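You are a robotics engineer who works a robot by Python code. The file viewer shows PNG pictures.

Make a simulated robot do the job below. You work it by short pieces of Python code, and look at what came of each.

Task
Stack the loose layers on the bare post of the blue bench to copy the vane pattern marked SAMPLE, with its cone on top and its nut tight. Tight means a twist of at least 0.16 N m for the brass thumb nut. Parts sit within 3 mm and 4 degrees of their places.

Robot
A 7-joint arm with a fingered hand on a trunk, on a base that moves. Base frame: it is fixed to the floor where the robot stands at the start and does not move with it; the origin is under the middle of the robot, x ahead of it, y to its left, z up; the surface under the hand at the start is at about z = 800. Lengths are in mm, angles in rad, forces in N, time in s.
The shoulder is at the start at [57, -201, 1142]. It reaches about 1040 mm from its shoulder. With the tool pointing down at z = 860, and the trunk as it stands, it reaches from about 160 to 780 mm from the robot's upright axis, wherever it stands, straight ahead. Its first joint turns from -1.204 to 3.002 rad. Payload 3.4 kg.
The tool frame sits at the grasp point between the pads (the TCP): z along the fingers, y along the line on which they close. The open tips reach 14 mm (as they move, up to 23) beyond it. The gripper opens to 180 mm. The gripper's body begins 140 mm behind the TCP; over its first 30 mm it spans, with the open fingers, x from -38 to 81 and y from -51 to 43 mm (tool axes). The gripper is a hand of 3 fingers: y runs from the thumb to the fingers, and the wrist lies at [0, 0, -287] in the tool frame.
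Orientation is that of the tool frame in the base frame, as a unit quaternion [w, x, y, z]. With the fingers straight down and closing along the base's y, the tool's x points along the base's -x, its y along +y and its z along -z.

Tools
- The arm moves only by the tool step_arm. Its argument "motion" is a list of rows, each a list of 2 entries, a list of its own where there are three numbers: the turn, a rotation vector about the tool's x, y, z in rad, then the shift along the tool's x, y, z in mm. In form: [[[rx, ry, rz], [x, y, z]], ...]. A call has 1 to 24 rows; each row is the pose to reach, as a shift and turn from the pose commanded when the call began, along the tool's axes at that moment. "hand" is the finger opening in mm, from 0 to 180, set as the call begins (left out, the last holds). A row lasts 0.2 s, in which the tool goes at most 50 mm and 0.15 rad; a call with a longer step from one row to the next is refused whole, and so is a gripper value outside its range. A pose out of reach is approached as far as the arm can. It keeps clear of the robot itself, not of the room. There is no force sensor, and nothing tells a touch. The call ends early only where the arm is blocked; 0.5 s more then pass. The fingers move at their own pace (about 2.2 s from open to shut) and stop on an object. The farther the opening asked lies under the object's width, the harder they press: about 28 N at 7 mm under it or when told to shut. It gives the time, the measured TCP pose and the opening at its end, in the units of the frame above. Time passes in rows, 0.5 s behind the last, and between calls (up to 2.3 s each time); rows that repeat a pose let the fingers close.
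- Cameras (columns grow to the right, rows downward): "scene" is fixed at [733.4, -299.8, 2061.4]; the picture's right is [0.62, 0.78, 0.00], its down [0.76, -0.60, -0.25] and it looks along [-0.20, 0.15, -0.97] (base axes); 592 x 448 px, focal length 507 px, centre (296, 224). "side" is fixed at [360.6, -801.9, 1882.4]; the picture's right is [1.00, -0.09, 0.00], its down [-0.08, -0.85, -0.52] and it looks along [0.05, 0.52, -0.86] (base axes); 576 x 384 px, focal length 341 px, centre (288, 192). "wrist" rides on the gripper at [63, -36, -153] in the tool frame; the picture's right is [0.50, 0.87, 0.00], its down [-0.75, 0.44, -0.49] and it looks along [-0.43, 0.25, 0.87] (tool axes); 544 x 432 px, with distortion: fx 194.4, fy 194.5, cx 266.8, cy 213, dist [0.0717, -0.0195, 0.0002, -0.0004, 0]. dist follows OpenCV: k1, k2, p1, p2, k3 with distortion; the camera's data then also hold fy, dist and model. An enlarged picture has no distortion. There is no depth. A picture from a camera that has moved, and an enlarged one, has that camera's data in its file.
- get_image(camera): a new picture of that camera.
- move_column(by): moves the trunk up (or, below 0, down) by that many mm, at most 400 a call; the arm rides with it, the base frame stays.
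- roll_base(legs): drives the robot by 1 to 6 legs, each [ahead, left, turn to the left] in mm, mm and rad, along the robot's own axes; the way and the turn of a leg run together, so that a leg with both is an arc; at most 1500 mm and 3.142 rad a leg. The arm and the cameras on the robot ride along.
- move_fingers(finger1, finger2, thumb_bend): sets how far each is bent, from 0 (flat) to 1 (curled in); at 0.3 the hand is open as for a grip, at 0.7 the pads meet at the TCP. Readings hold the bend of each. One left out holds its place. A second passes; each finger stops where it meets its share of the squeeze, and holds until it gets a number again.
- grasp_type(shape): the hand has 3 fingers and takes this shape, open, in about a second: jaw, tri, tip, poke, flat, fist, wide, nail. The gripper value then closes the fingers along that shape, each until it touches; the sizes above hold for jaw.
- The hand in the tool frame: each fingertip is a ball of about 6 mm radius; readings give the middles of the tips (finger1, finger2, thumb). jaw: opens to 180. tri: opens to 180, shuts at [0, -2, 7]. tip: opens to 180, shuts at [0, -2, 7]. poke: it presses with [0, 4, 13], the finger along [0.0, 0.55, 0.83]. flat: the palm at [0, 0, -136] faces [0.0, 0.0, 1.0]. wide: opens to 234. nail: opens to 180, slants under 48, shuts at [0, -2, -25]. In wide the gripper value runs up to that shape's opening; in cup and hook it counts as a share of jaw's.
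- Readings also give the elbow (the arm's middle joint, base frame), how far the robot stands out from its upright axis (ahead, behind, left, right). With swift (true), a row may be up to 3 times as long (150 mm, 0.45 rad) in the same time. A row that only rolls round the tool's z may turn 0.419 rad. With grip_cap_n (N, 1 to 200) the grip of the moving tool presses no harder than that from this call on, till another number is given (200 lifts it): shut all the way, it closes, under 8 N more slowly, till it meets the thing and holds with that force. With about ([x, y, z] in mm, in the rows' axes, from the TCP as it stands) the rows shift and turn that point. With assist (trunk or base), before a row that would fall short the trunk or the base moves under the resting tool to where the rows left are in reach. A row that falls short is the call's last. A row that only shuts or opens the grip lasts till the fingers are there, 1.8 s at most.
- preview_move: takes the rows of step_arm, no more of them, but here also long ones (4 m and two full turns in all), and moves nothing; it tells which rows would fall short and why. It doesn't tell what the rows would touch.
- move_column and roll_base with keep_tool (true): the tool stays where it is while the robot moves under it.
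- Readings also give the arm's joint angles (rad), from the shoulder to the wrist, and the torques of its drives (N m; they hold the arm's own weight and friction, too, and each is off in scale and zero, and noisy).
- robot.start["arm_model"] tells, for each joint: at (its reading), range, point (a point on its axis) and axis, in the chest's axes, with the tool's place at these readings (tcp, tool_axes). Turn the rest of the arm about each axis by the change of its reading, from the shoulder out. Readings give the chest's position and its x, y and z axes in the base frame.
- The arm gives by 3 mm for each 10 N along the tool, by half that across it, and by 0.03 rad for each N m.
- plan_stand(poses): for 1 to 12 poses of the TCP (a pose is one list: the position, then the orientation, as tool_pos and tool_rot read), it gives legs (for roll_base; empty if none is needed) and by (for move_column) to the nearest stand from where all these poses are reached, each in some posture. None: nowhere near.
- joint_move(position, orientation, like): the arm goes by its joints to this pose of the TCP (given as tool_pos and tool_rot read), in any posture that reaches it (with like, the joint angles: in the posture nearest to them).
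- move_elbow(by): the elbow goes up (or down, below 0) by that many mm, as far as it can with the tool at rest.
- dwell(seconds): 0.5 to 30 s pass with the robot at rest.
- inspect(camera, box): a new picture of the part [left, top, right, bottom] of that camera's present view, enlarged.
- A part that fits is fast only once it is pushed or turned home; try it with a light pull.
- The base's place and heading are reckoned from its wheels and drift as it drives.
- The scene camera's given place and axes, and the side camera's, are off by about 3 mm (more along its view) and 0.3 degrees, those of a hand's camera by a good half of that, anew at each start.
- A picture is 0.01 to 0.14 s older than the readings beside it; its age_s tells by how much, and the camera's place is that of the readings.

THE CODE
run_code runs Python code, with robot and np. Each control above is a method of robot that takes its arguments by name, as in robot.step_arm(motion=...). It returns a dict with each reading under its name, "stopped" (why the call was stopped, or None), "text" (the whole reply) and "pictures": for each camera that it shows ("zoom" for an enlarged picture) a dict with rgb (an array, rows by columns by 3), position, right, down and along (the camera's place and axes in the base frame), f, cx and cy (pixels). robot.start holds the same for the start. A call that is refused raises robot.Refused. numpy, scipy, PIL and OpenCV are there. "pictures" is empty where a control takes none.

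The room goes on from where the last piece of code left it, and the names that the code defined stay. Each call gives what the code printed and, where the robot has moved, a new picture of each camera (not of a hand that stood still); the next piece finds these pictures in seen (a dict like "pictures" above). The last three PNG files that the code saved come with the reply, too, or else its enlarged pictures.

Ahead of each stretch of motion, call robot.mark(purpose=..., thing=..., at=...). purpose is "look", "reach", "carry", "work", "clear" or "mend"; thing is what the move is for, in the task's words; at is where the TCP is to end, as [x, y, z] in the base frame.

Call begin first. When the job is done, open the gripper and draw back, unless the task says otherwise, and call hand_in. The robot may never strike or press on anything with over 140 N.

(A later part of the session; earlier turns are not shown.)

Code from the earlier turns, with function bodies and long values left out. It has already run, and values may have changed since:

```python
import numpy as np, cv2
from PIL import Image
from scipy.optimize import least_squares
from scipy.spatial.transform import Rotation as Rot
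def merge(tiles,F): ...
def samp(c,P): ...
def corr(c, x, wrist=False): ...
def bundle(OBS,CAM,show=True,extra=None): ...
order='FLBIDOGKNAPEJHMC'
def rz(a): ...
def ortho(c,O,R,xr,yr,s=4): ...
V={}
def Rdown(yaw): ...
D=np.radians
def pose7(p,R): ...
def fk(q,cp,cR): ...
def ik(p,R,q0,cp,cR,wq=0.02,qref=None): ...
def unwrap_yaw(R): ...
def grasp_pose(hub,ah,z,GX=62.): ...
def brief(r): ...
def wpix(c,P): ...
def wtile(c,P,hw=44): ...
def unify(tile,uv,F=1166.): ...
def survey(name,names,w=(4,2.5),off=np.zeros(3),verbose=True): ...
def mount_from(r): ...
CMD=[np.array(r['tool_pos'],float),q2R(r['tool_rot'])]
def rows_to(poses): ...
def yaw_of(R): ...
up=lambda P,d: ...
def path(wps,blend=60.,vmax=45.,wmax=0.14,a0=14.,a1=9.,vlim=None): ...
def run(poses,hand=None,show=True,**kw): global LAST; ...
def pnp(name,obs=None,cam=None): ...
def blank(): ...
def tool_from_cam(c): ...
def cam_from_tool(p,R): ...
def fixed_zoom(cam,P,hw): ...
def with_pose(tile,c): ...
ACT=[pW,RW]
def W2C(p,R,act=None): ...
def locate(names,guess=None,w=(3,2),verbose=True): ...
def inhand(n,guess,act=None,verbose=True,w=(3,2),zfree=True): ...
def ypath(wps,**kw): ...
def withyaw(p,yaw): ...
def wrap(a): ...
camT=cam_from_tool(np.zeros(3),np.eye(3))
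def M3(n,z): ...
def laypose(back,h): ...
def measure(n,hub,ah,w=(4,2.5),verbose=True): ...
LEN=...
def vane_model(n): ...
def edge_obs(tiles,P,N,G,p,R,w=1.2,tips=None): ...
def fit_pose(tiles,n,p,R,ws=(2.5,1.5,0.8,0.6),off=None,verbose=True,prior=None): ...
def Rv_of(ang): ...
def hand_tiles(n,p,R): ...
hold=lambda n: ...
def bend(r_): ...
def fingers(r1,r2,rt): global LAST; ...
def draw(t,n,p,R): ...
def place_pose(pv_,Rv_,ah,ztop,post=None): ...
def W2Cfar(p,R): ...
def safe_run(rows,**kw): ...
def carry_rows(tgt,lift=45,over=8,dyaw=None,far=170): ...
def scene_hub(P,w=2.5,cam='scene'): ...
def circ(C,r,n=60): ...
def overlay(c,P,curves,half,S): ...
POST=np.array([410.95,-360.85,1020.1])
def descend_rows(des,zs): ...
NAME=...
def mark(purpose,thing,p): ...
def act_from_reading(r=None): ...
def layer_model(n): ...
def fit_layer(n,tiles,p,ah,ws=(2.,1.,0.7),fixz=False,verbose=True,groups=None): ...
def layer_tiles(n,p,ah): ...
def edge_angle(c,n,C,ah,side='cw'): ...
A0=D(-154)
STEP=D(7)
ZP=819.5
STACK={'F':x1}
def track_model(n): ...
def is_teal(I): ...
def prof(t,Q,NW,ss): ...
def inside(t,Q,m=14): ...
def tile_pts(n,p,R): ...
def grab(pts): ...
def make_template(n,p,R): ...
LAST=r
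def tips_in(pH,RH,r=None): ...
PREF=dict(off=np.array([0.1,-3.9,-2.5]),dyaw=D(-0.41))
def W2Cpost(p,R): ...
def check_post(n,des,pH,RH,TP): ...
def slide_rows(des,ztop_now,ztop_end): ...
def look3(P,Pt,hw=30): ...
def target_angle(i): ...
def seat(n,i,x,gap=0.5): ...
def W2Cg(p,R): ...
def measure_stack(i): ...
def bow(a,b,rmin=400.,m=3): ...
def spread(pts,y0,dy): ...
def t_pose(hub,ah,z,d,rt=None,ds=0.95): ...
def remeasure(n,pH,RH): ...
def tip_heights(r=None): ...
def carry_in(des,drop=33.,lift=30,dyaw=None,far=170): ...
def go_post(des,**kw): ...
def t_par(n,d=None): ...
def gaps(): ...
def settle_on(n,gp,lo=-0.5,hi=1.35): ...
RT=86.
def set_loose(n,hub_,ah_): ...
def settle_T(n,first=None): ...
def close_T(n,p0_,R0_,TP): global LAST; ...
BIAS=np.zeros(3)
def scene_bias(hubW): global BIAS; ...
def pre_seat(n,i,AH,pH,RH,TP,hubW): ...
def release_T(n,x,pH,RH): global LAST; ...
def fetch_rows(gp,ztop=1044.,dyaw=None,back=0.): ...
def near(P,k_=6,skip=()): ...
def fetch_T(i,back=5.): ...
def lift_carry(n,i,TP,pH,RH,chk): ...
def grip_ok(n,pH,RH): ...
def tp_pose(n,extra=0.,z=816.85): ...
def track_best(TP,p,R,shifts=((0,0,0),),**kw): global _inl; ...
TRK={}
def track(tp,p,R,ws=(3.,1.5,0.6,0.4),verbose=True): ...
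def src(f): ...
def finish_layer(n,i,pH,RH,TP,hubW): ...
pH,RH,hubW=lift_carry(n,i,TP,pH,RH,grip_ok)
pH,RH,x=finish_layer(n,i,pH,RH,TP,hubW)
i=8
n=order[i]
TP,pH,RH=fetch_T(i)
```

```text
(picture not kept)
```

```python
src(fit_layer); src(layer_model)
def fit_layer6(n_,tiles,p,R,ws=(2.,1.2,0.7),verbose=True):
    P,N=layer_model(n_)[:2]; p=np.array(p,float)
    for w in ws:
        ss=np.arange(-w-0.3,w+0.301,0.05); ii=[];rays=[];C=[]
        for t in tiles:
            Q=p+P@R.T; jj=np.where(inside(t,Q))[0]
            if not len(jj): continue
            G,teal=prof(t,Q[jj],N[jj]@R.T,ss); m=np.linalg.norm(G,axis=2)
            for a_,i_ in enumerate(jj):
                j=m[a_].argmax()
                if 1<j<len(ss)-2 and m[a_,j]>0.9 and not teal[a_]:
                    d=Q[i_]+(R@N[i_])*ss[j]-t['position']; ii.append(i_); rays.append(d/np.linalg.norm(d)); C.append(t['position'])
        ii=np.array(ii);rays=np.array(rays);C=np.array(C)
        def f(y):
            R2=Rot.from_rotvec(y[3:6]).as_matrix()@R; p2=p+y[:3]
            Y=(C+rays*(((p2-C)@R2[:,2])/(rays@R2[:,2]))[:,None]-p2)@R2
            return np.r_[np.einsum('ij,ij->i',Y-P[ii],N[ii])-y[6],y[6]*2,y[3:5]*5]
        s=least_squares(f,np.zeros(7),loss='cauchy',f_scale=max(0.1,w/6),x_scale=[1,1,1,.02,.02,.02,1])
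        R=Rot.from_rotvec(s.x[3:6]).as_matrix()@R; p=p+s.x[:3]
    if verbose: print('layer6',n_,'hub',p,'angle %.2f'%np.degrees(yaw_of(R)),'tip up %.2f deg, ccw edge up %.2f deg'%(np.degrees(np.arcsin(R[2,0])),np.degrees(np.arcsin(R[2,1]))),'inl',int((abs(s.fun)<0.25).sum()),'/',len(ii))
    return p,R
xk=STACK['K']; tl=layer_tiles('K',xk[:3],xk[3])
pk,Rk=fit_layer6('K',tl,xk[:3],rz(xk[3]))
Image.fromarray(np.vstack([np.hstack([tl[0]['rgb'][:384,:576],tl[1]['rgb']]),np.hstack([tl[2]['rgb'][:384,:576],tl[3]['rgb']])])).save('c.png')
```

```text
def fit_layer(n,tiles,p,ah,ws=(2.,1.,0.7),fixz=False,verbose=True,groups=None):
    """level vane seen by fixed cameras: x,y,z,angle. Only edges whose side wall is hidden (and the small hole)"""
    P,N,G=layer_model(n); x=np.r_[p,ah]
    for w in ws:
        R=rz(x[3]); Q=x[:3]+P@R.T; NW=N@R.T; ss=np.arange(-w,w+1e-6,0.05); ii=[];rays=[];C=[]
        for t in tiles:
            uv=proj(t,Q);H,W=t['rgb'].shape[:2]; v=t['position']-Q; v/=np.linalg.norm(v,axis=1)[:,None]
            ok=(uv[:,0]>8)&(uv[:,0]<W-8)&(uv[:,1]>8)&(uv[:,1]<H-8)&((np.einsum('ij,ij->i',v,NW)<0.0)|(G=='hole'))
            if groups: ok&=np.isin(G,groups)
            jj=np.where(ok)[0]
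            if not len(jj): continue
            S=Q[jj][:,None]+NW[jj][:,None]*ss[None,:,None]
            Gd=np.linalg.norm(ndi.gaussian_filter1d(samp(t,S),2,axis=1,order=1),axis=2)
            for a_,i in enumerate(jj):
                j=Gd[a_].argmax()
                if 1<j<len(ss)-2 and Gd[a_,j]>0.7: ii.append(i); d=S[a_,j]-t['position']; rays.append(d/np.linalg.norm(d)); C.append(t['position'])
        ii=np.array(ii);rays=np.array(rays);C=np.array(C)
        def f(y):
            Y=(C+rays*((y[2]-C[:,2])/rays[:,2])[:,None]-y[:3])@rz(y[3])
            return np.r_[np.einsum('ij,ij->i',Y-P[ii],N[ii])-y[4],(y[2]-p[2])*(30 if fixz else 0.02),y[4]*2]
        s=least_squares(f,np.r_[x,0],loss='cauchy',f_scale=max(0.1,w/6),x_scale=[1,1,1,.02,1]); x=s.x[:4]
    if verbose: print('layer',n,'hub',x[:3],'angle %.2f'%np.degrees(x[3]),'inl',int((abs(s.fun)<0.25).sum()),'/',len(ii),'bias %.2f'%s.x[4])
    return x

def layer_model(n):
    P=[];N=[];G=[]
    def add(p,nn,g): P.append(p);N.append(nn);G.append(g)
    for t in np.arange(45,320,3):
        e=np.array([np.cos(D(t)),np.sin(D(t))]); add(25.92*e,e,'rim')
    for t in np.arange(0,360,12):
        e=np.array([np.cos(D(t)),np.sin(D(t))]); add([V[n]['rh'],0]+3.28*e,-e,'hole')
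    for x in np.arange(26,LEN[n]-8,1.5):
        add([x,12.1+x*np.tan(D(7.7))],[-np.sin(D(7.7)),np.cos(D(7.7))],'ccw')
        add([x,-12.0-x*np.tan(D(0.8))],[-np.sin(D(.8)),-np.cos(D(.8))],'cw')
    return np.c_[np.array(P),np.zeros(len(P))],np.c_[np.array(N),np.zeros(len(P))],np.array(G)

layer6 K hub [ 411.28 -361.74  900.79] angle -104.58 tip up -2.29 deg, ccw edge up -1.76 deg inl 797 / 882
at 247 s; pictures: c.png
```

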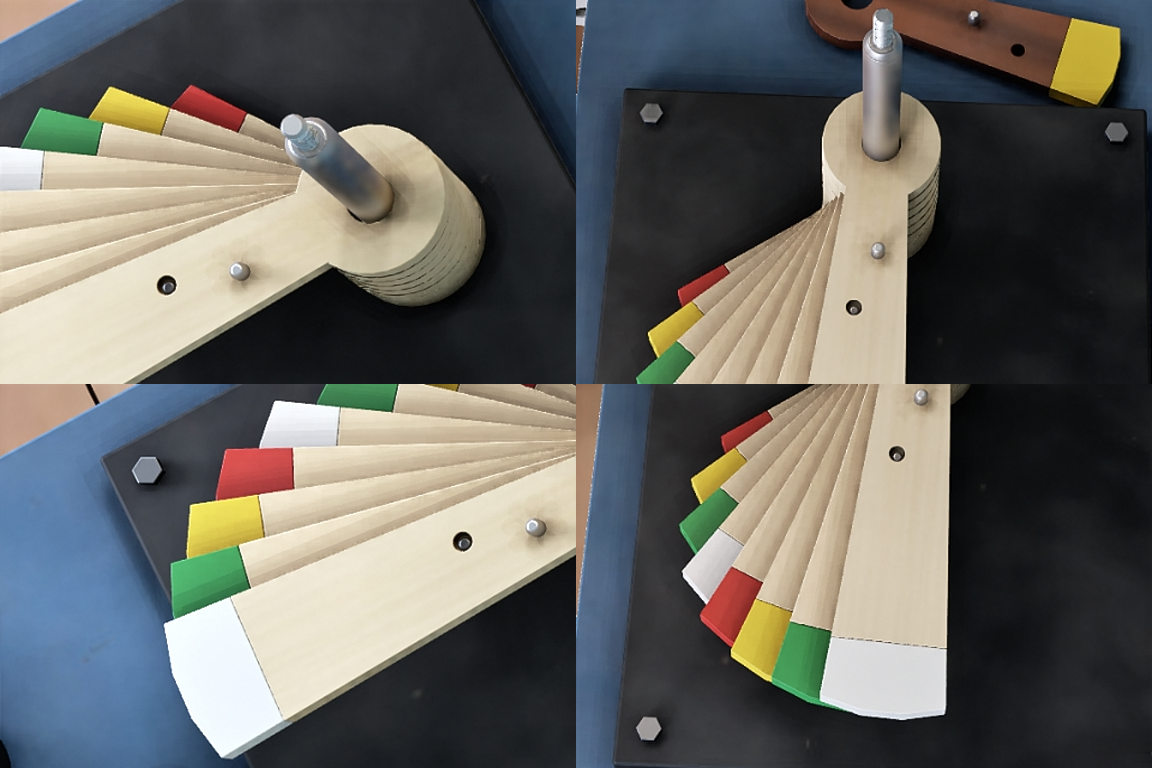

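```python
ST6={'K':(pk,Rk)}
def measure_stack(i_):
    n_=order[i_]; pz=np.r_[POST[:2],ZP+10*(i_+1)]; a_=A0+i_*STEP
    tl=layer_tiles(n_,pz,a_)
    prev=ST6.get(order[i_-1]); R_=rz(a_); p_=pz
    if prev is not None:
        nz=prev[1][:,2]; R_=Rot.from_rotvec(np.cross([0,0,1],nz)).as_matrix()@R_; p_=prev[0]+[0,0,10]
    p_,R_=fit_layer6(n_,tl,p_,R_,ws=(2.5,1.5,1.,0.7)); ST6[n_]=(p_,R_); STACK[n_]=np.r_[p_,yaw_of(R_)]
    print('   off sample: %.2f deg, hub z %+.2f'%(np.degrees(yaw_of(R_)-a_),p_[2]-pz[2])); return STACK[n_]
def pin_pos(i_,h=4.):
    p_,R_=ST6[order[i_-1]]; rh=V[order[i_]]['rh']
    return p_+R_@[rh*np.cos(STEP),rh*np.sin(STEP),h]
def target_angle(i_):
    pin=pin_pos(i_); rh=V[order[i_]]['rh']; ap=np.arctan2(pin[1]-POST[1],pin[0]-POST[0])
    return ap+np.clip(wrap(A0+i_*STEP-ap),-0.35/rh,0.35/rh)
STACK['K']=np.r_[pk,yaw_of(Rk)]
pp=pin_pos(8,7); print(pp,np.linalg.norm(pp[:2]-POST[:2]),V['N']['rh'],np.degrees(np.arctan2(pp[1]-POST[1],pp[0]-POST[0])),np.degrees(target_angle(8)),np.degrees(A0+8*STEP))
pH,RH,hubW=lift_carry(n,i,TP,pH,RH,grip_ok)
blank()
```

```text
[ 404.83 -411.58  905.6 ] 51.09571077664523 50 -96.88428182124828 -97.36995566457551 -98.00000000000001
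t 248.5 stop None pos [702.6, -111.6, 839.7] yaw -99.08 z-axis [-0.0069, 0.002] w 86.7 tips [[22.2, 13.2, 8.8], [-22.0, 12.9, 8.8], [-0.5, -85.9, 7.8]]
   q [1.365, 0.808, -1.606, 1.464, 1.435, -1.361, -2.309] tq [24.23, 3.73, 10.39, 1.73, -0.91, -0.17, -0.02] elbow [370.1, -245.9, 1211.1] chest [71.9, 204.1, 1276.3] base [58.5, 211.5, 0.003]
   rows 4 meas-cmd [ 0.4  -0.07  0.16] [0.0008, -0.0009, -0.0016]
track N hub [-0.98 98.93  6.38] ang -86.12 pitch 0.15 roll 0.20 inl 330 / 425 med 0.015
   tips in vane [[87.1, -17.3, -2.7], [84.4, 26.8, -2.5], [184.4, 12.1, -1.8]]
   thumb to end 3.8 ok
   carry rows 15 +4
t 252.8 stop None pos [402.7, -462.2, 1013.6] yaw 176.22 z-axis [0.002, -0.0001] w 86.6 tips [[22.2, 13.2, 8.8], [-22.0, 12.9, 8.8], [-0.5, -85.9, 7.8]]
   q [1.564, 1.773, -1.464, 1.82, 1.59, -1.641, -1.456] tq [5.57, 2.37, 10.58, 1.05, -1.07, -0.02, -0.02] elbow [42.2, -373.4, 1278.8] chest [68.9, 201.8, 1273.5] base [58.5, 211.5, 0.003]
   rows 19 meas-cmd [-0.89  1.99 -0.25] [-0.0021, 0.0018, 0.0019]
locate w59 ['Phub', 'Ehub', 'Ehole', 'Chub', 'Chole'] rms px 0.08 
   tool [ 403.81 -458.88 1014.54] yaw 176.69 z [0.0019, 0.0011] vs guess [-0.13  0.67 -1.6 ] [-0.001, 0.0019, 0.0031]
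track N hub [-0.98 98.74  6.09] ang -86.09 pitch 0.10 roll 0.01 inl 164 / 425 med 0.038
   hub W [ 410.49 -360.35 1008.57] minus post [-0.46  0.5 ] angle -97.22 tilt [-0.08  0.04]
   scene [-0.72  0.34] 8.51 0.9027777777777778
   tips in vane [[86.9, -17.3, -2.9], [84.2, 26.8, -2.9], [184.2, 12.1, -2.0]]
   bias [ 0.2  -0.13 -0.  ]
at 253 s; pictures: scene, wrist, side, c.png
```

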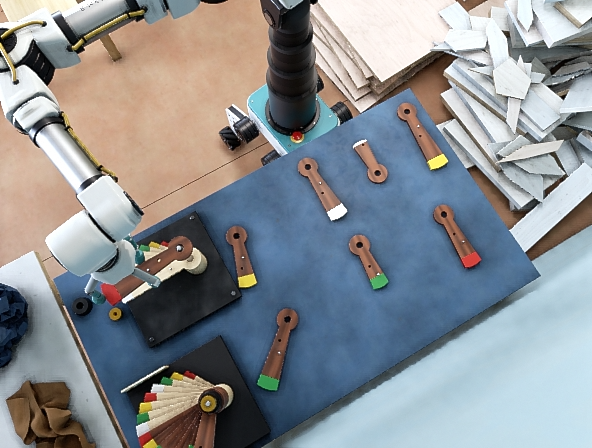

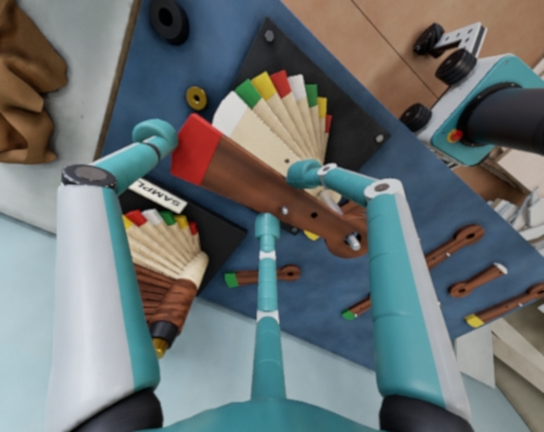

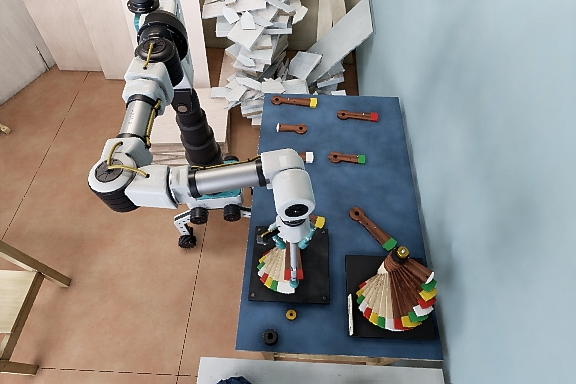

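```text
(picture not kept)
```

```python
def hub_target(i_):
    pin=pin_pos(i_,6.); rh=V[order[i_]]['rh']; v=pin[:2]-POST[:2]; L=np.linalg.norm(v)
    return POST[:2]+v/L*np.clip(L-rh,-0.4,0.45)
def seat(n,i,x,gap=0.5):
    AH=target_angle(i); da=wrap(AH-x[3]); dz=ZP+10*(i+1)+gap-x[2]
    hubC=x[:3]+PREF['off']; Rz=rz(da)
    p=hubC+Rz@(CMD[0]-hubC)+np.r_[0.8*(hub_target(i)-x[:2]),0]; R=Rz@CMD[1]
    print('   seat: turn %.2f dz %.1f'%(np.degrees(da),dz),'shift',0.8*(hub_target(i)-x[:2]))
    r=safe_run([(p+[0,0,dz*f_],R) for f_ in (0.12,0.4,0.7,0.92,1.0)])
    pz=np.r_[POST[:2],ZP+10*(i+1)]
    return fit_layer(n,layer_tiles(n,pz,AH),pz,AH,ws=(2.,1.2,0.7))
def finish_layer(n,i,pH,RH,TP,hubW):
    AH=target_angle(i)
    pH,RH,x=pre_seat(n,i,AH,pH,RH,TP,hubW)
    assert abs(x[2]-(ZP+10*(i+1)+11))<3.5 and abs(wrap(x[3]-AH))<D(2.5) and np.linalg.norm(x[:2]-POST[:2])<2, 'pre-seat check'
    x=seat(n,i,x,gap=0.)
    track(TP,pH,RH,ws=(2.5,1.,0.5,0.4))
    assert abs(x[2]-(ZP+10*(i+1)))<2.3, 'seat check'
    return pH,RH,x
pH,RH,x=finish_layer(n,i,pH,RH,TP,hubW)
release_T(n,x,pH,RH)
```

```text
t 254.9 stop None pos [404.0, -464.4, 926.9] yaw 175.87 z-axis [0.0061, 0.0018] w 86.6 tips [[22.2, 13.2, 8.8], [-22.0, 12.9, 8.8], [-0.5, -85.9, 7.8]]
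   q [1.515, 1.763, -1.655, 1.806, 1.541, -1.407, -1.452] tq [5.53, 3.56, 10.48, 0.74, -1.31, -0.03, 0.04] elbow [47.4, -374.0, 1276.8] chest [68.0, 202.5, 1274.9] base [58.5, 211.5, 0.003]
   rows 9 meas-cmd [-0.01  0.15  1.18] [-0.0009, -0.0037, -0.0015]
track N hub [-0.67 99.28  6.1 ] ang -86.10 pitch 0.18 roll -0.31 inl 162 / 425 med 0.034
   by readings: hub [ 411.56 -361.97  922.52] angle -97.69
layer N hub [ 411.64 -361.48  922.95] angle -97.51 inl 262 / 369 bias -0.18
   seat: turn 0.14 dz -13.5 shift [-0.59  0.14]
t 256.5 stop None pos [402.5, -464.2, 912.8] yaw 175.76 z-axis [0.0061, 0.0038] w 86.6 tips [[22.2, 13.2, 8.8], [-22.0, 12.9, 8.8], [-0.5, -85.9, 7.8]]
   q [1.494, 1.758, -1.674, 1.801, 1.539, -1.368, -1.449] tq [5.15, 2.31, 9.62, 1.15, -0.54, 0.03, 0.0] elbow [47.8, -375.0, 1276.5] chest [67.8, 202.2, 1274.9] base [58.5, 211.5, 0.003]
   rows 5 meas-cmd [-1.15  0.23  0.53] [0.0011, -0.0038, -0.0058]
layer N hub [ 410.74 -360.99  908.63] angle -97.38 inl 234 / 363 bias -0.18
track N hub [-1.68 99.05  5.63] ang -85.30 pitch 0.32 roll -0.82 inl 137 / 425 med 0.039
t 257.4 stop None pos [401.8, -462.6, 911.3] yaw 175.87 z-axis [0.006, -0.0002] w 95.4 tips [[32.0, 18.2, 7.3], [-31.0, 18.0, 8.2], [0.0, -87.3, 7.5]]
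   q [1.494, 1.758, -1.676, 1.806, 1.534, -1.365, -1.443] tq [5.88, 3.89, 10.52, 0.78, -1.02, -0.08, -0.01] elbow [49.7, -371.9, 1277.2] chest [67.9, 202.4, 1274.9] base [58.5, 211.6, 0.003]
   tips in vane [[83.1, -27.1, -1.3], [79.0, 35.8, -2.5], [186.2, 12.0, -2.0]]
at 257 s; pictures: scene, wrist, side, c.png
```

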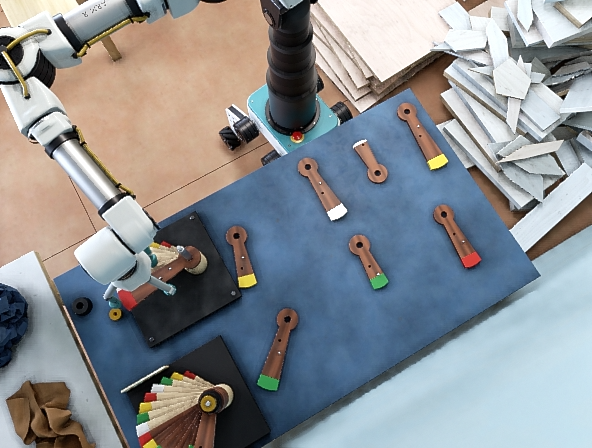

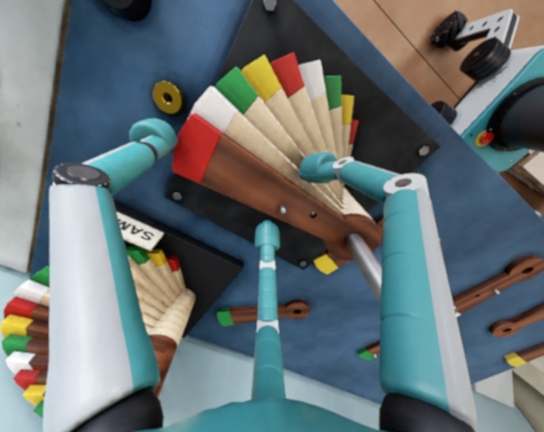

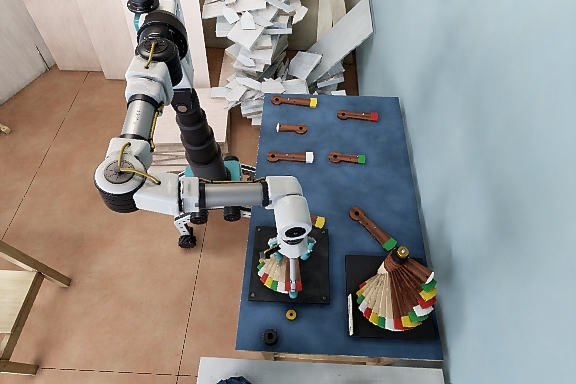

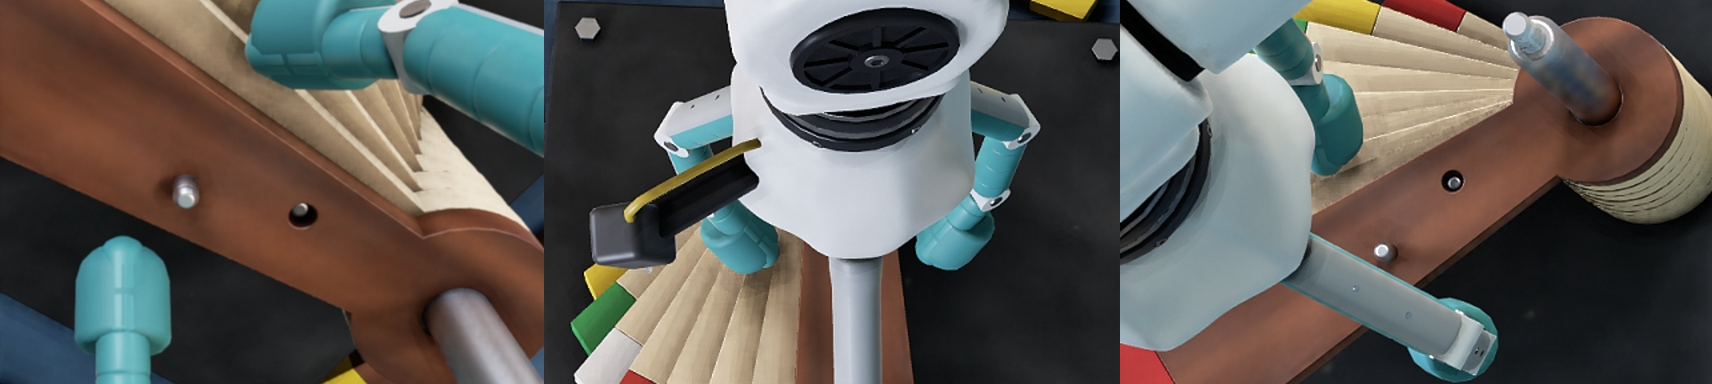

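```python
i=9; n=order[i]
print(NAME[n], RT)
TP,pH,RH=fetch_T(i)
blank()
```

```text
layer 10 (dark, yellow tip) 86.0
24 26
t 263.1 stop None pos [518.4, 301.0, 840.7] yaw -101.44 z-axis [-0.0072, -0.0007] w 95.0 tips [[30.9, 17.8, 8.1], [-31.0, 18.0, 8.2], [0.0, -87.3, 7.5]]
   q [1.361, 0.255, -1.719, 1.894, 1.295, -1.454, -1.269] tq [21.43, 0.58, 9.78, 2.6, -1.04, -0.03, -0.05] elbow [459.2, -54.2, 1179.0] chest [71.2, 208.5, 1273.3] base [58.5, 211.5, 0.003]
   rows 24 meas-cmd [0.35 0.42 0.05] [-0.0022, -0.0001, -0.0015]
locate w60 ['Ahub', 'Ahole', 'Chole'] rms px 0.04 
   tool [515.12 304.49 842.66] yaw -101.01 z [-0.0058, -0.0003] vs guess [-0.53 -0.6  -0.19] [-0.0017, -0.0015, 0.0008]
layer6 N hub [ 411.17 -361.61  910.49] angle -97.33 tip up -2.52 deg, ccw edge up -0.78 deg inl 664 / 853
   off sample: 0.67 deg, hub z +0.99
t 264.9 stop None pos [511.7, 303.2, 814.9] yaw -101.45 z-axis [-0.0084, 0.0008] w 94.5 tips [[30.5, 18.0, 7.9], [-31.4, 17.0, 6.4], [0.0, -87.3, 7.5]]
   q [1.321, 0.244, -1.759, 1.874, 1.246, -1.417, -1.262] tq [19.82, -0.21, 8.73, 3.15, -0.64, -0.12, -0.04] elbow [452.3, -48.4, 1168.0] chest [70.8, 208.2, 1275.5] base [58.5, 211.5, 0.003]
   rows 6 meas-cmd [0.98 0.49 0.36] [-0.0023, -0.0002, -0.0007]
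locate w61 ['Chole'] rms px 0.00 
   tool [508.35 307.14 816.38] yaw -101.07 z [-0.0064, 0.0021] vs guess [ 0.55  0.52 -0.47] [0.0007, -0.0009, -0.0001]
   gaps [ 0.33  0.37 -0.35]
measure A [414.93 325.01 811.68] ah -14.72 rh 78.13 8.504651754669512 1.0 3.42034495532109 1.0
flat [ 0.39 95.08  5.34] -86.34873894547816
   tips in vane [[78.8, -25.1, -3.1], [75.9, 36.7, -1.6], [182.0, 12.0, -3.4]]
t 266.1 stop None pos [511.0, 303.2, 815.9] yaw -101.28 z-axis [-0.0072, -0.0007] w 88.9 tips [[24.6, 13.4, 9.1], [-24.1, 15.0, 9.1], [-0.1, -89.0, 8.4]]
   q [1.323, 0.244, -1.756, 1.874, 1.251, -1.417, -1.264] tq [19.12, 0.8, 7.81, 2.63, -0.95, -0.02, -0.04] elbow [452.3, -48.4, 1168.0] chest [70.3, 208.1, 1276.1] base [58.4, 211.5, 0.003]
track A hub [-0.31 94.98  7.21] ang -86.56 pitch 0.49 roll -0.02 inl 359 / 400 med 0.014
   tips in vane [[82.9, -20.0, -2.6], [78.4, 28.5, -2.6], [183.6, 10.8, -2.8]]
   thumb to end 7.0 NOT OK
at 266 s; pictures: scene, wrist, side, c.png
```

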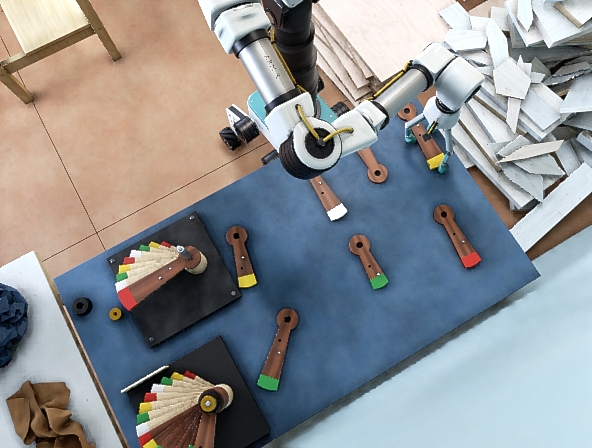

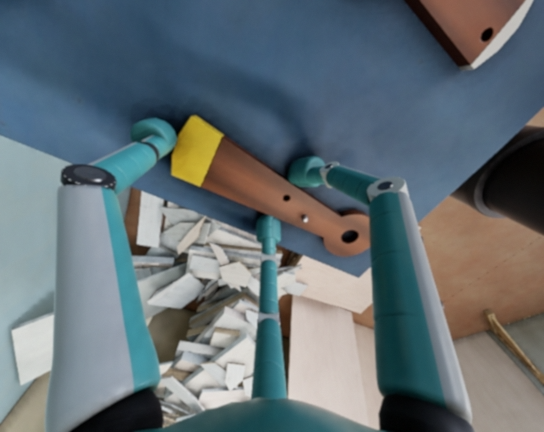

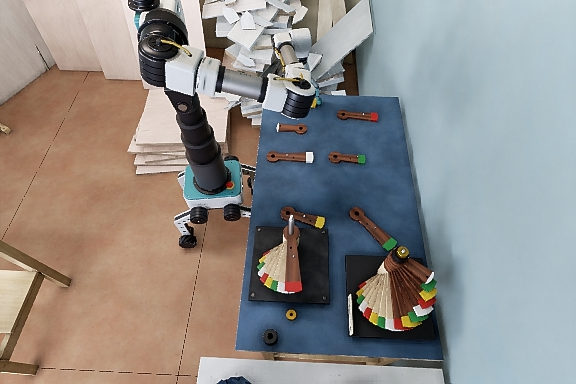

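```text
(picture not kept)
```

```python
r=robot.get_image(camera='wrist'); print(r['text'][:600])
pH,RH=track(TP,pH,RH)
tl=[wtile(camT,np.array(t),hw=40)['rgb'] for t in LAST['fingertips']]
Image.fromarray(np.hstack(tl)).save('c.png')
```

```text
taken
track A hub [-0.31 94.98  7.21] ang -86.56 pitch 0.49 roll -0.01 inl 359 / 400 med 0.014
at 266 s; pictures: c.png
```

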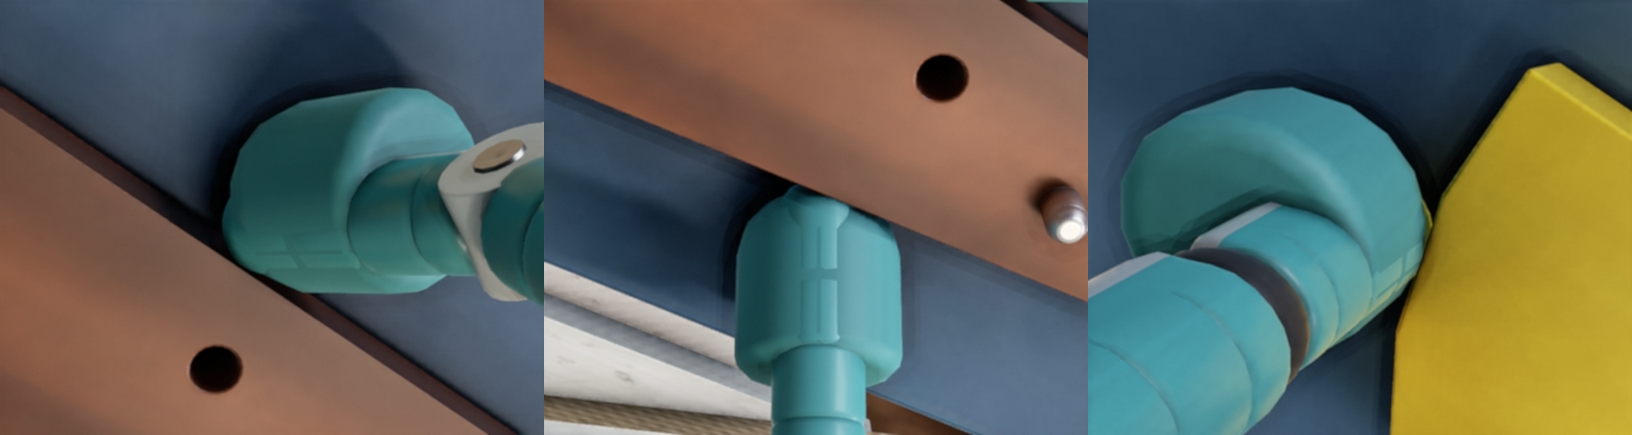

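```python
r=safe_run([(CMD[0]+[0,0,1.1],CMD[1].copy())])
pH,RH=close_T(n,pH,RH,TP); grip_ok(n,pH,RH)
blank()
```

```text
t 266.7 stop None pos [511.0, 302.8, 816.0] yaw -101.28 z-axis [-0.0072, -0.0007] w 87.2 tips [[24.0, 11.5, 8.6], [-25.2, 15.4, 9.1], [-0.1, -89.0, 8.4]]
   q [1.325, 0.244, -1.756, 1.876, 1.25, -1.419, -1.264] tq [20.79, 0.02, 8.91, 3.13, -0.97, -0.03, 0.04] elbow [451.1, -52.2, 1169.9] chest [70.6, 208.0, 1276.0] base [58.4, 211.5, 0.003]
   rows 1 meas-cmd [0.28 0.09 0.36] [-0.0038, -0.0015, 0.0021]
t 267.7 stop None pos [511.0, 302.0, 817.1] yaw -101.28 z-axis [-0.0056, 0.0006] w 85.1 tips [[15.7, 12.2, 6.9], [-27.9, 11.8, 8.9], [-0.6, -87.3, 7.8]]
   q [1.325, 0.244, -1.758, 1.876, 1.25, -1.419, -1.262] tq [20.44, -0.15, 8.58, 3.43, -0.7, 0.15, 0.04] elbow [451.1, -52.2, 1169.9] chest [70.7, 207.9, 1276.1] base [58.5, 211.5, 0.003]
track A hub [-8.15 93.85  7.04] ang -83.69 pitch 0.28 roll -6.24 inl 110 / 400 med 0.071
   tips in vane [[83.8, -14.7, 1.3], [79.4, 28.2, -5.4], [180.9, 12.2, -3.0]]
   thumb to end 4.3 NOT OK
at 268 s; pictures: scene, wrist, side, c.png
```

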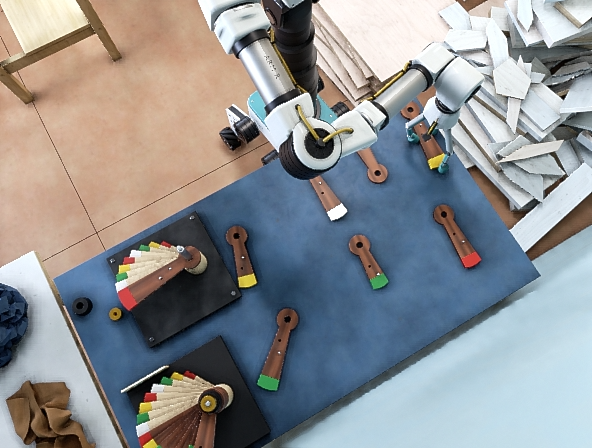

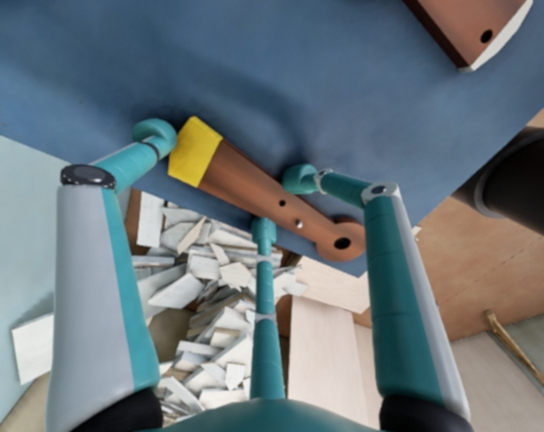

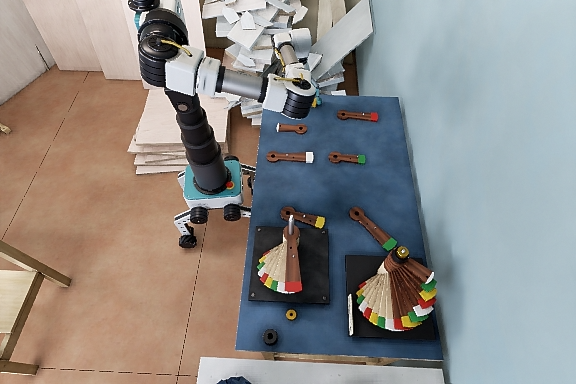

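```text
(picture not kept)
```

```python
best=None
for dx,ang in ((-8,-84),(-10,-83),(-12,-82),(-9,-83.5),(-11,-82.5)):
    o=track(TP,np.array([dx,93.5,7.5]),Rv_of(D(ang)) if False else rz(D(ang+86.56))@TP['R'],ws=(2.5,1.5,.6,.4))
    if o and (best is None or TRK['inl']>best[0]): best=(TRK['inl'],o)
pH,RH=best[1]; tips_in(pH,RH); grip_ok(n,pH,RH)
tl=[wtile(camT,np.array(t),hw=40)['rgb'] for t in LAST['fingertips']]
Image.fromarray(np.hstack(tl)).save('c.png')
```

```text
track A hub [-10.36  93.66   6.3 ] ang -83.56 pitch 0.52 roll 2.25 inl 336 / 400 med 0.020
track A hub [-10.36  93.66   6.3 ] ang -83.56 pitch 0.52 roll 2.25 inl 332 / 400 med 0.019
track A hub [-10.36  93.66   6.3 ] ang -83.56 pitch 0.52 roll 2.25 inl 332 / 400 med 0.019
track A hub [-10.36  93.66   6.3 ] ang -83.56 pitch 0.52 roll 2.25 inl 335 / 400 med 0.019
track A hub [-10.36  93.66   6.3 ] ang -83.56 pitch 0.52 roll 2.25 inl 334 / 400 med 0.019
   tips in vane [[83.9, -16.7, -2.0], [79.3, 26.7, -2.3], [180.9, 10.7, -2.7]]
   thumb to end 4.2 ok
at 268 s; pictures: c.png
```

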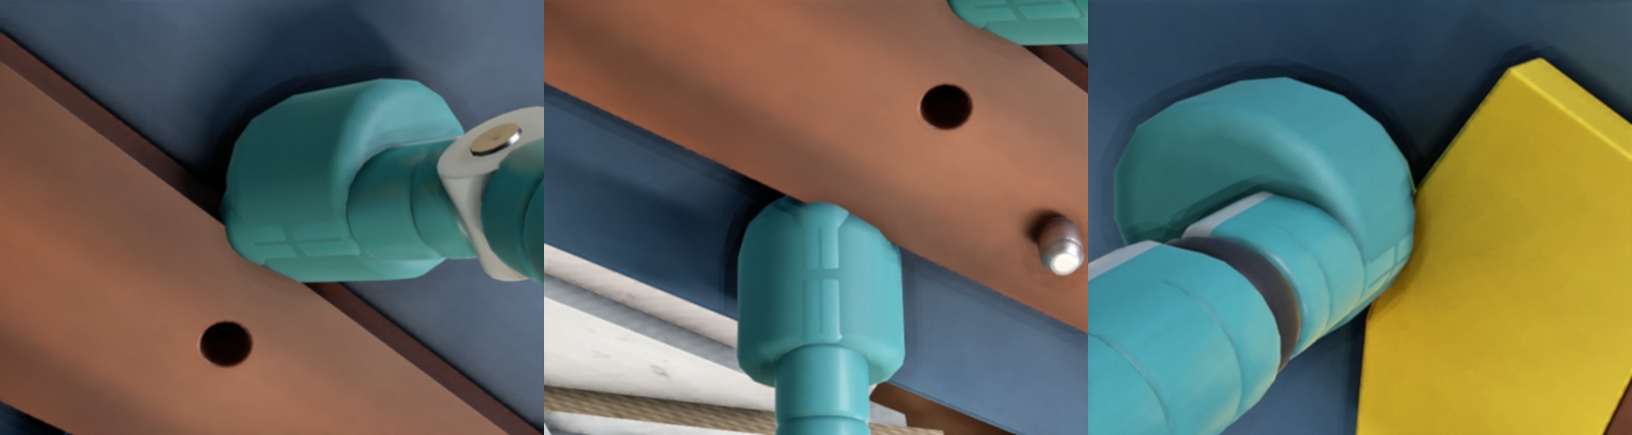

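```python
def chk(n_,pH_,RH_):
    t=[RH_.T@(np.array(tp)-pH_) for tp in LAST['fingertips']]
    dth=np.linalg.norm(t[2][:2])-LEN[n_]
    ok=dth<5.9 and all(v[2]<-0.2 for v in t) and abs(RH_[2,0])<0.035 and abs(RH_[2,1])<0.07 and TRK['inl']>0.55*len(TP['T'])
    print('   thumb to end %.1f'%dth,'ok' if ok else 'NOT OK'); return ok
pH,RH,hubW=lift_carry(n,i,TP,pH,RH,chk)
blank()
```

```text
t 268.9 stop None pos [510.5, 302.4, 838.9] yaw -101.44 z-axis [-0.0075, -0.0035] w 84.8 tips [[14.1, 13.6, 7.2], [-30.0, 11.9, 10.1], [-0.1, -85.7, 8.3]]
   q [1.354, 0.251, -1.728, 1.908, 1.285, -1.45, -1.25] tq [22.35, 0.41, 10.58, 3.3, -0.9, -0.21, -0.06] elbow [456.1, -56.0, 1181.3] chest [70.6, 207.6, 1276.4] base [58.5, 211.5, 0.003]
   rows 4 meas-cmd [-0.22 -0.31 -1.74] [-0.0067, -0.0012, -0.0007]
track A hub [-13.82  94.76   6.3 ] ang -81.78 pitch -0.46 roll -5.08 inl 74 / 400 med 0.069
   tips in vane [[84.3, -16.0, 1.2], [79.7, 27.5, -5.6], [180.6, 12.1, -1.6]]
   thumb to end 4.0 NOT OK
Traceback (most recent call last):
  File "code109", line 6, in <module>
    pH,RH,hubW=lift_carry(n,i,TP,pH,RH,chk)
               ~~~~~~~~~~^^^^^^^^^^^^^^^^^^
  File "code83", line 6, in lift_carry
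    assert chk(n,pH,RH)
           ~~~^^^^^^^^^
AssertionError
at 269 s; pictures: scene, wrist, side, 1624_zoom.png, 1625_zoom.png, 1626_zoom.png
```

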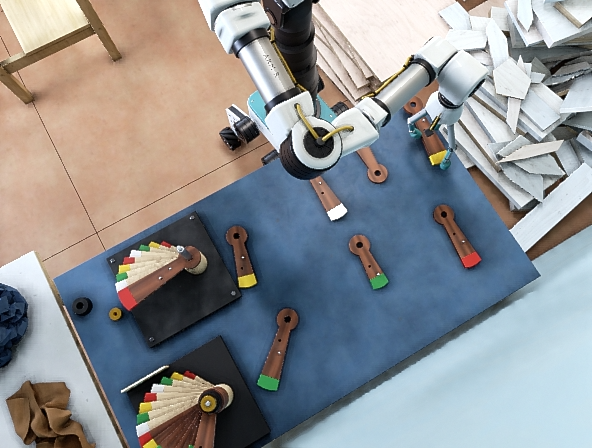

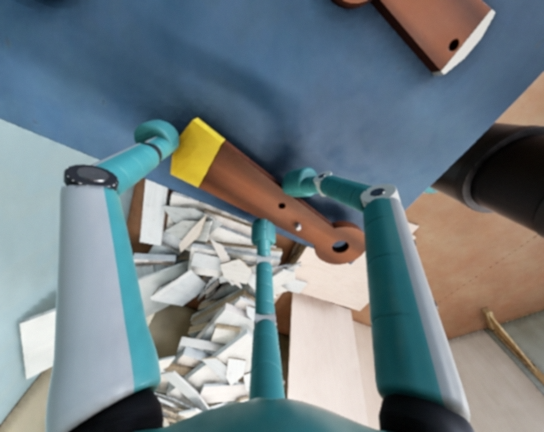

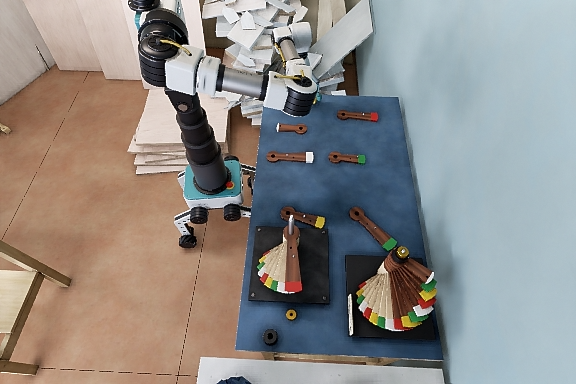

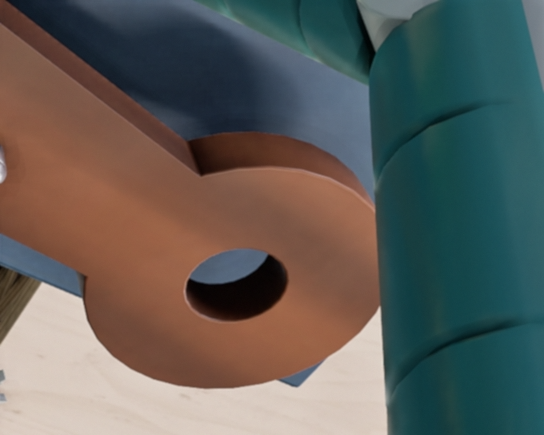

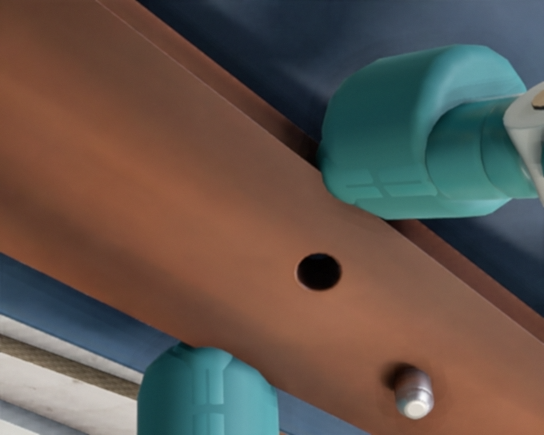

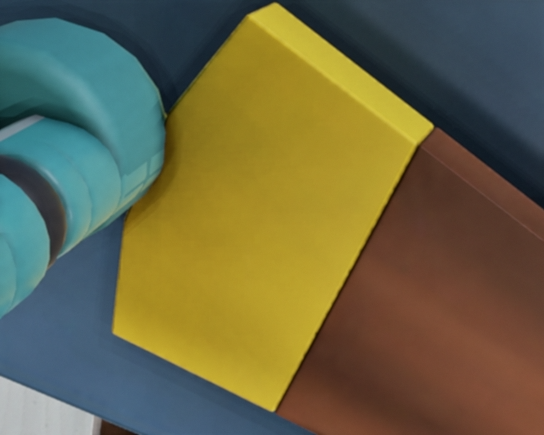

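```python
def track_multi(TP,p,R,verbose=True):
    best=None
    for dx in (0,-2,2):
        for ro in (0,5,10,-5):
            R2=R@Rot.from_rotvec([D(ro),0,0]).as_matrix()
            o=track(TP,p+[dx,0,0],R2,ws=(2.5,1.5,.6,.4),verbose=False)
            if o and (best is None or TRK['inl']>best[0]): best=(TRK['inl'],o)
            if best and best[0]>0.7*len(TP['T']): break
        if best and best[0]>0.7*len(TP['T']): break
    return track(TP,*best[1],ws=(.6,.4),verbose=verbose)
pA_,RA_=track_multi(TP,np.array([-13.8,95.,6.5]),rz(D(-82+86.56))@TP['R']); tips_in(pA_,RA_); chk(n,pA_,RA_)
blank()
```

```text
track A hub [-14.73  94.76   6.2 ] ang -82.15 pitch 0.26 roll 4.60 inl 235 / 400 med 0.023
   tips in vane [[84.3, -17.3, -2.8], [80.0, 26.7, -2.1], [180.8, 10.4, -2.1]]
   thumb to end 4.0 NOT OK
at 269 s; pictures: c.png
```

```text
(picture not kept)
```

```python
pH,RH=pA_,RA_
AH=target_angle(i); des=place_pose(pH,RH,AH,1010.)
a_,b_=carry_in(des); print(len(a_))
r=safe_run(a_)
pH2,RH2=track_multi(TP,pH,RH); tips_in(pH2,RH2)
locate(near(np.r_[POST[:2],0],7,skip=(n,)),up(des,33),w=(4,2.5))
hubW=ACT[0]+ACT[1]@pH2; print('hub W',hubW,hubW[:2]-POST[:2],'angle %.2f'%np.degrees(yaw_of(ACT[1]@RH2)),'tilt',np.degrees((ACT[1]@RH2)[:2,2]))
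o,t=scene_hub(hubW); print('   scene',o['C'][:2]-POST[:2],round(o['r'],2),o['inl'])
blank()
```

```text
21
t 273.8 stop None pos [407.8, -461.4, 1044.1] yaw -173.10 z-axis [0.0799, 0.0028] w 84.8 tips [[14.1, 13.6, 7.2], [-30.0, 11.9, 10.1], [0.1, -84.8, 8.8]]
   q [1.618, 1.808, -1.424, 1.854, 1.604, -1.655, -1.642] tq [4.68, 0.07, 10.66, 0.82, -0.91, 0.08, 0.01] elbow [27.3, -369.6, 1276.5] chest [68.5, 202.9, 1272.4] base [58.5, 211.5, 0.003]
   rows 21 meas-cmd [-0.06 -0.01 -2.22] [-0.0003, 0.0004, -0.003]
track A hub [-15.12  94.57   6.12] ang -82.11 pitch 0.13 roll 4.53 inl 122 / 400 med 0.032
   tips in vane [[84.2, -17.7, -2.7], [79.8, 26.3, -2.1], [179.8, 9.8, -2.3]]
locate w62 ['Phole', 'Ehub', 'Mhole'] rms px 0.04 
   tool [ 408.21 -457.89 1046.17] yaw -172.63 z [0.0827, 0.0023] vs guess [ 0.03 -1.15 -2.46] [-0.0015, -0.0024, -0.0021]
hub W [ 411.59 -362.16 1040.53] [ 0.64 -1.31] angle -90.54 tilt [-0.21 -0.04]
   scene [ 0.36 -1.56] 8.46 0.8194444444444444
at 274 s; pictures: scene, wrist, side, c.png
```

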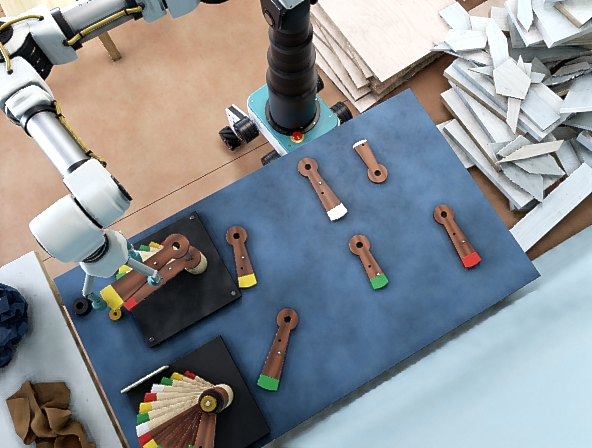

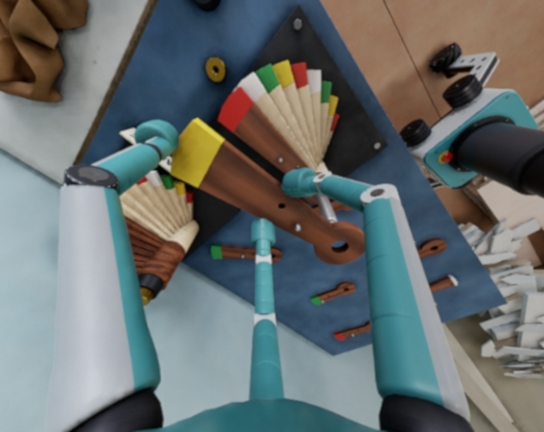

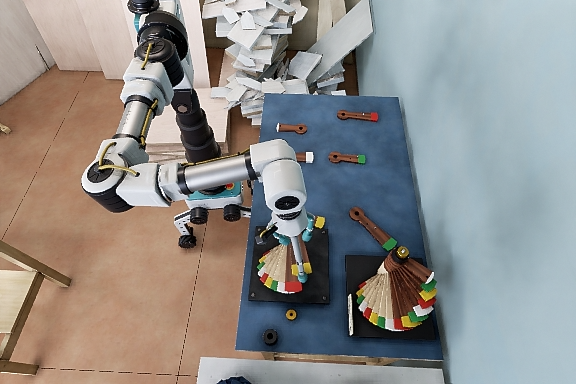

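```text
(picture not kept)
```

```python
pH,RH=pH2,RH2; scene_bias(hubW)
zt=ZP+10*(i+1)+11; des=place_pose(pH+BIAS,RH,AH,zt)
p_,R_=W2C(*des); p_[2]=W2Cpost(*des)[0][2]
zs=[1031,1018,1010,1005,1000,994.5,987,973,955,zt+13,zt+4,zt]
r=safe_run([(p_+[0,0,z_-zt],R_) for z_ in zs])
o=track(TP,pH,RH,ws=(1.5,1.,0.5,0.4))
pr,Rr=act_from_reading(); print('   by readings: hub',pr+Rr@pH,'angle %.2f'%np.degrees(yaw_of(Rr@RH)))
pz=np.r_[POST[:2],zt]; x=fit_layer(n,layer_tiles(n,pz,AH),pz,AH,ws=(2.,1.2,0.7))
assert abs(x[2]-zt)<3.5 and abs(wrap(x[3]-AH))<D(2.5) and np.linalg.norm(x[:2]-POST[:2])<2
x=seat(n,i,x,gap=0.3)
assert abs(x[2]-(ZP+10*(i+1)))<2.3, 'seat check'
release_T(n,x,pH,RH)
```

```text
bias [ 0.25 -0.16 -0.02]
t 276.7 stop None pos [405.2, -462.5, 949.1] yaw -173.25 z-axis [0.0857, -0.027] w 55.0 tips [[3.1, -18.8, -9.3], [-22.1, 7.4, 8.0], [-0.1, -87.0, 7.2]]
   q [1.527, 1.813, -1.623, 1.861, 1.52, -1.372, -1.632] tq [-5.09, -0.88, -2.92, 1.95, 2.31, 0.62, -0.19] elbow [25.3, -374.7, 1275.3] chest [65.6, 209.7, 1273.3] base [58.4, 211.1, 0.005]
   rows 12 meas-cmd [-2.52 -2.6  15.18] [-0.0291, -0.0091, -0.0108]
track lost
   by readings: hub [ 409.6  -363.59  942.27] angle -90.96
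layer A hub [ 410.18 -360.89  932.97] angle -89.98 inl 73 / 180 bias 0.08
   seat: turn -0.41 dz -13.2 shift [ 0.61 -0.33]
t 277.9 stop None pos [405.7, -464.5, 939.2] yaw -173.57 z-axis [0.0977, -0.0306] w 51.9 tips [[-5.4, -24.5, -13.8], [-20.4, 8.8, 7.7], [-0.1, -87.0, 7.2]]
   q [1.511, 1.819, -1.642, 1.864, 1.506, -1.325, -1.625] tq [-6.75, -1.18, -5.1, 4.05, 3.45, -0.36, -0.2] elbow [24.7, -371.9, 1275.9] chest [64.6, 208.1, 1273.7] base [58.5, 211.4, 0.003]
   rows 5 meas-cmd [-1.95 -4.3  18.45] [-0.0322, -0.0212, -0.0097]
layer A hub [ 413.23 -361.29  920.47] angle -90.67 inl 85 / 169 bias -0.30
t 279.5 stop None pos [407.4, -459.5, 920.5] yaw -173.09 z-axis [0.0801, 0.0008] w 82.0 tips [[22.8, 7.1, 0.6], [-32.4, 17.8, 8.5], [-0.1, -87.0, 7.2]]
   q [1.503, 1.808, -1.663, 1.859, 1.529, -1.311, -1.637] tq [5.44, 3.27, 10.74, 0.3, -0.89, -0.09, -0.05] elbow [28.1, -372.8, 1276.8] chest [68.4, 202.2, 1272.2] base [58.5, 211.7, 0.005]
   tips in vane [[91.9, -25.9, 3.3], [73.7, 27.8, -0.4], [181.9, 10.1, -0.7]]
at 279 s; pictures: scene, wrist, side, c.png
```

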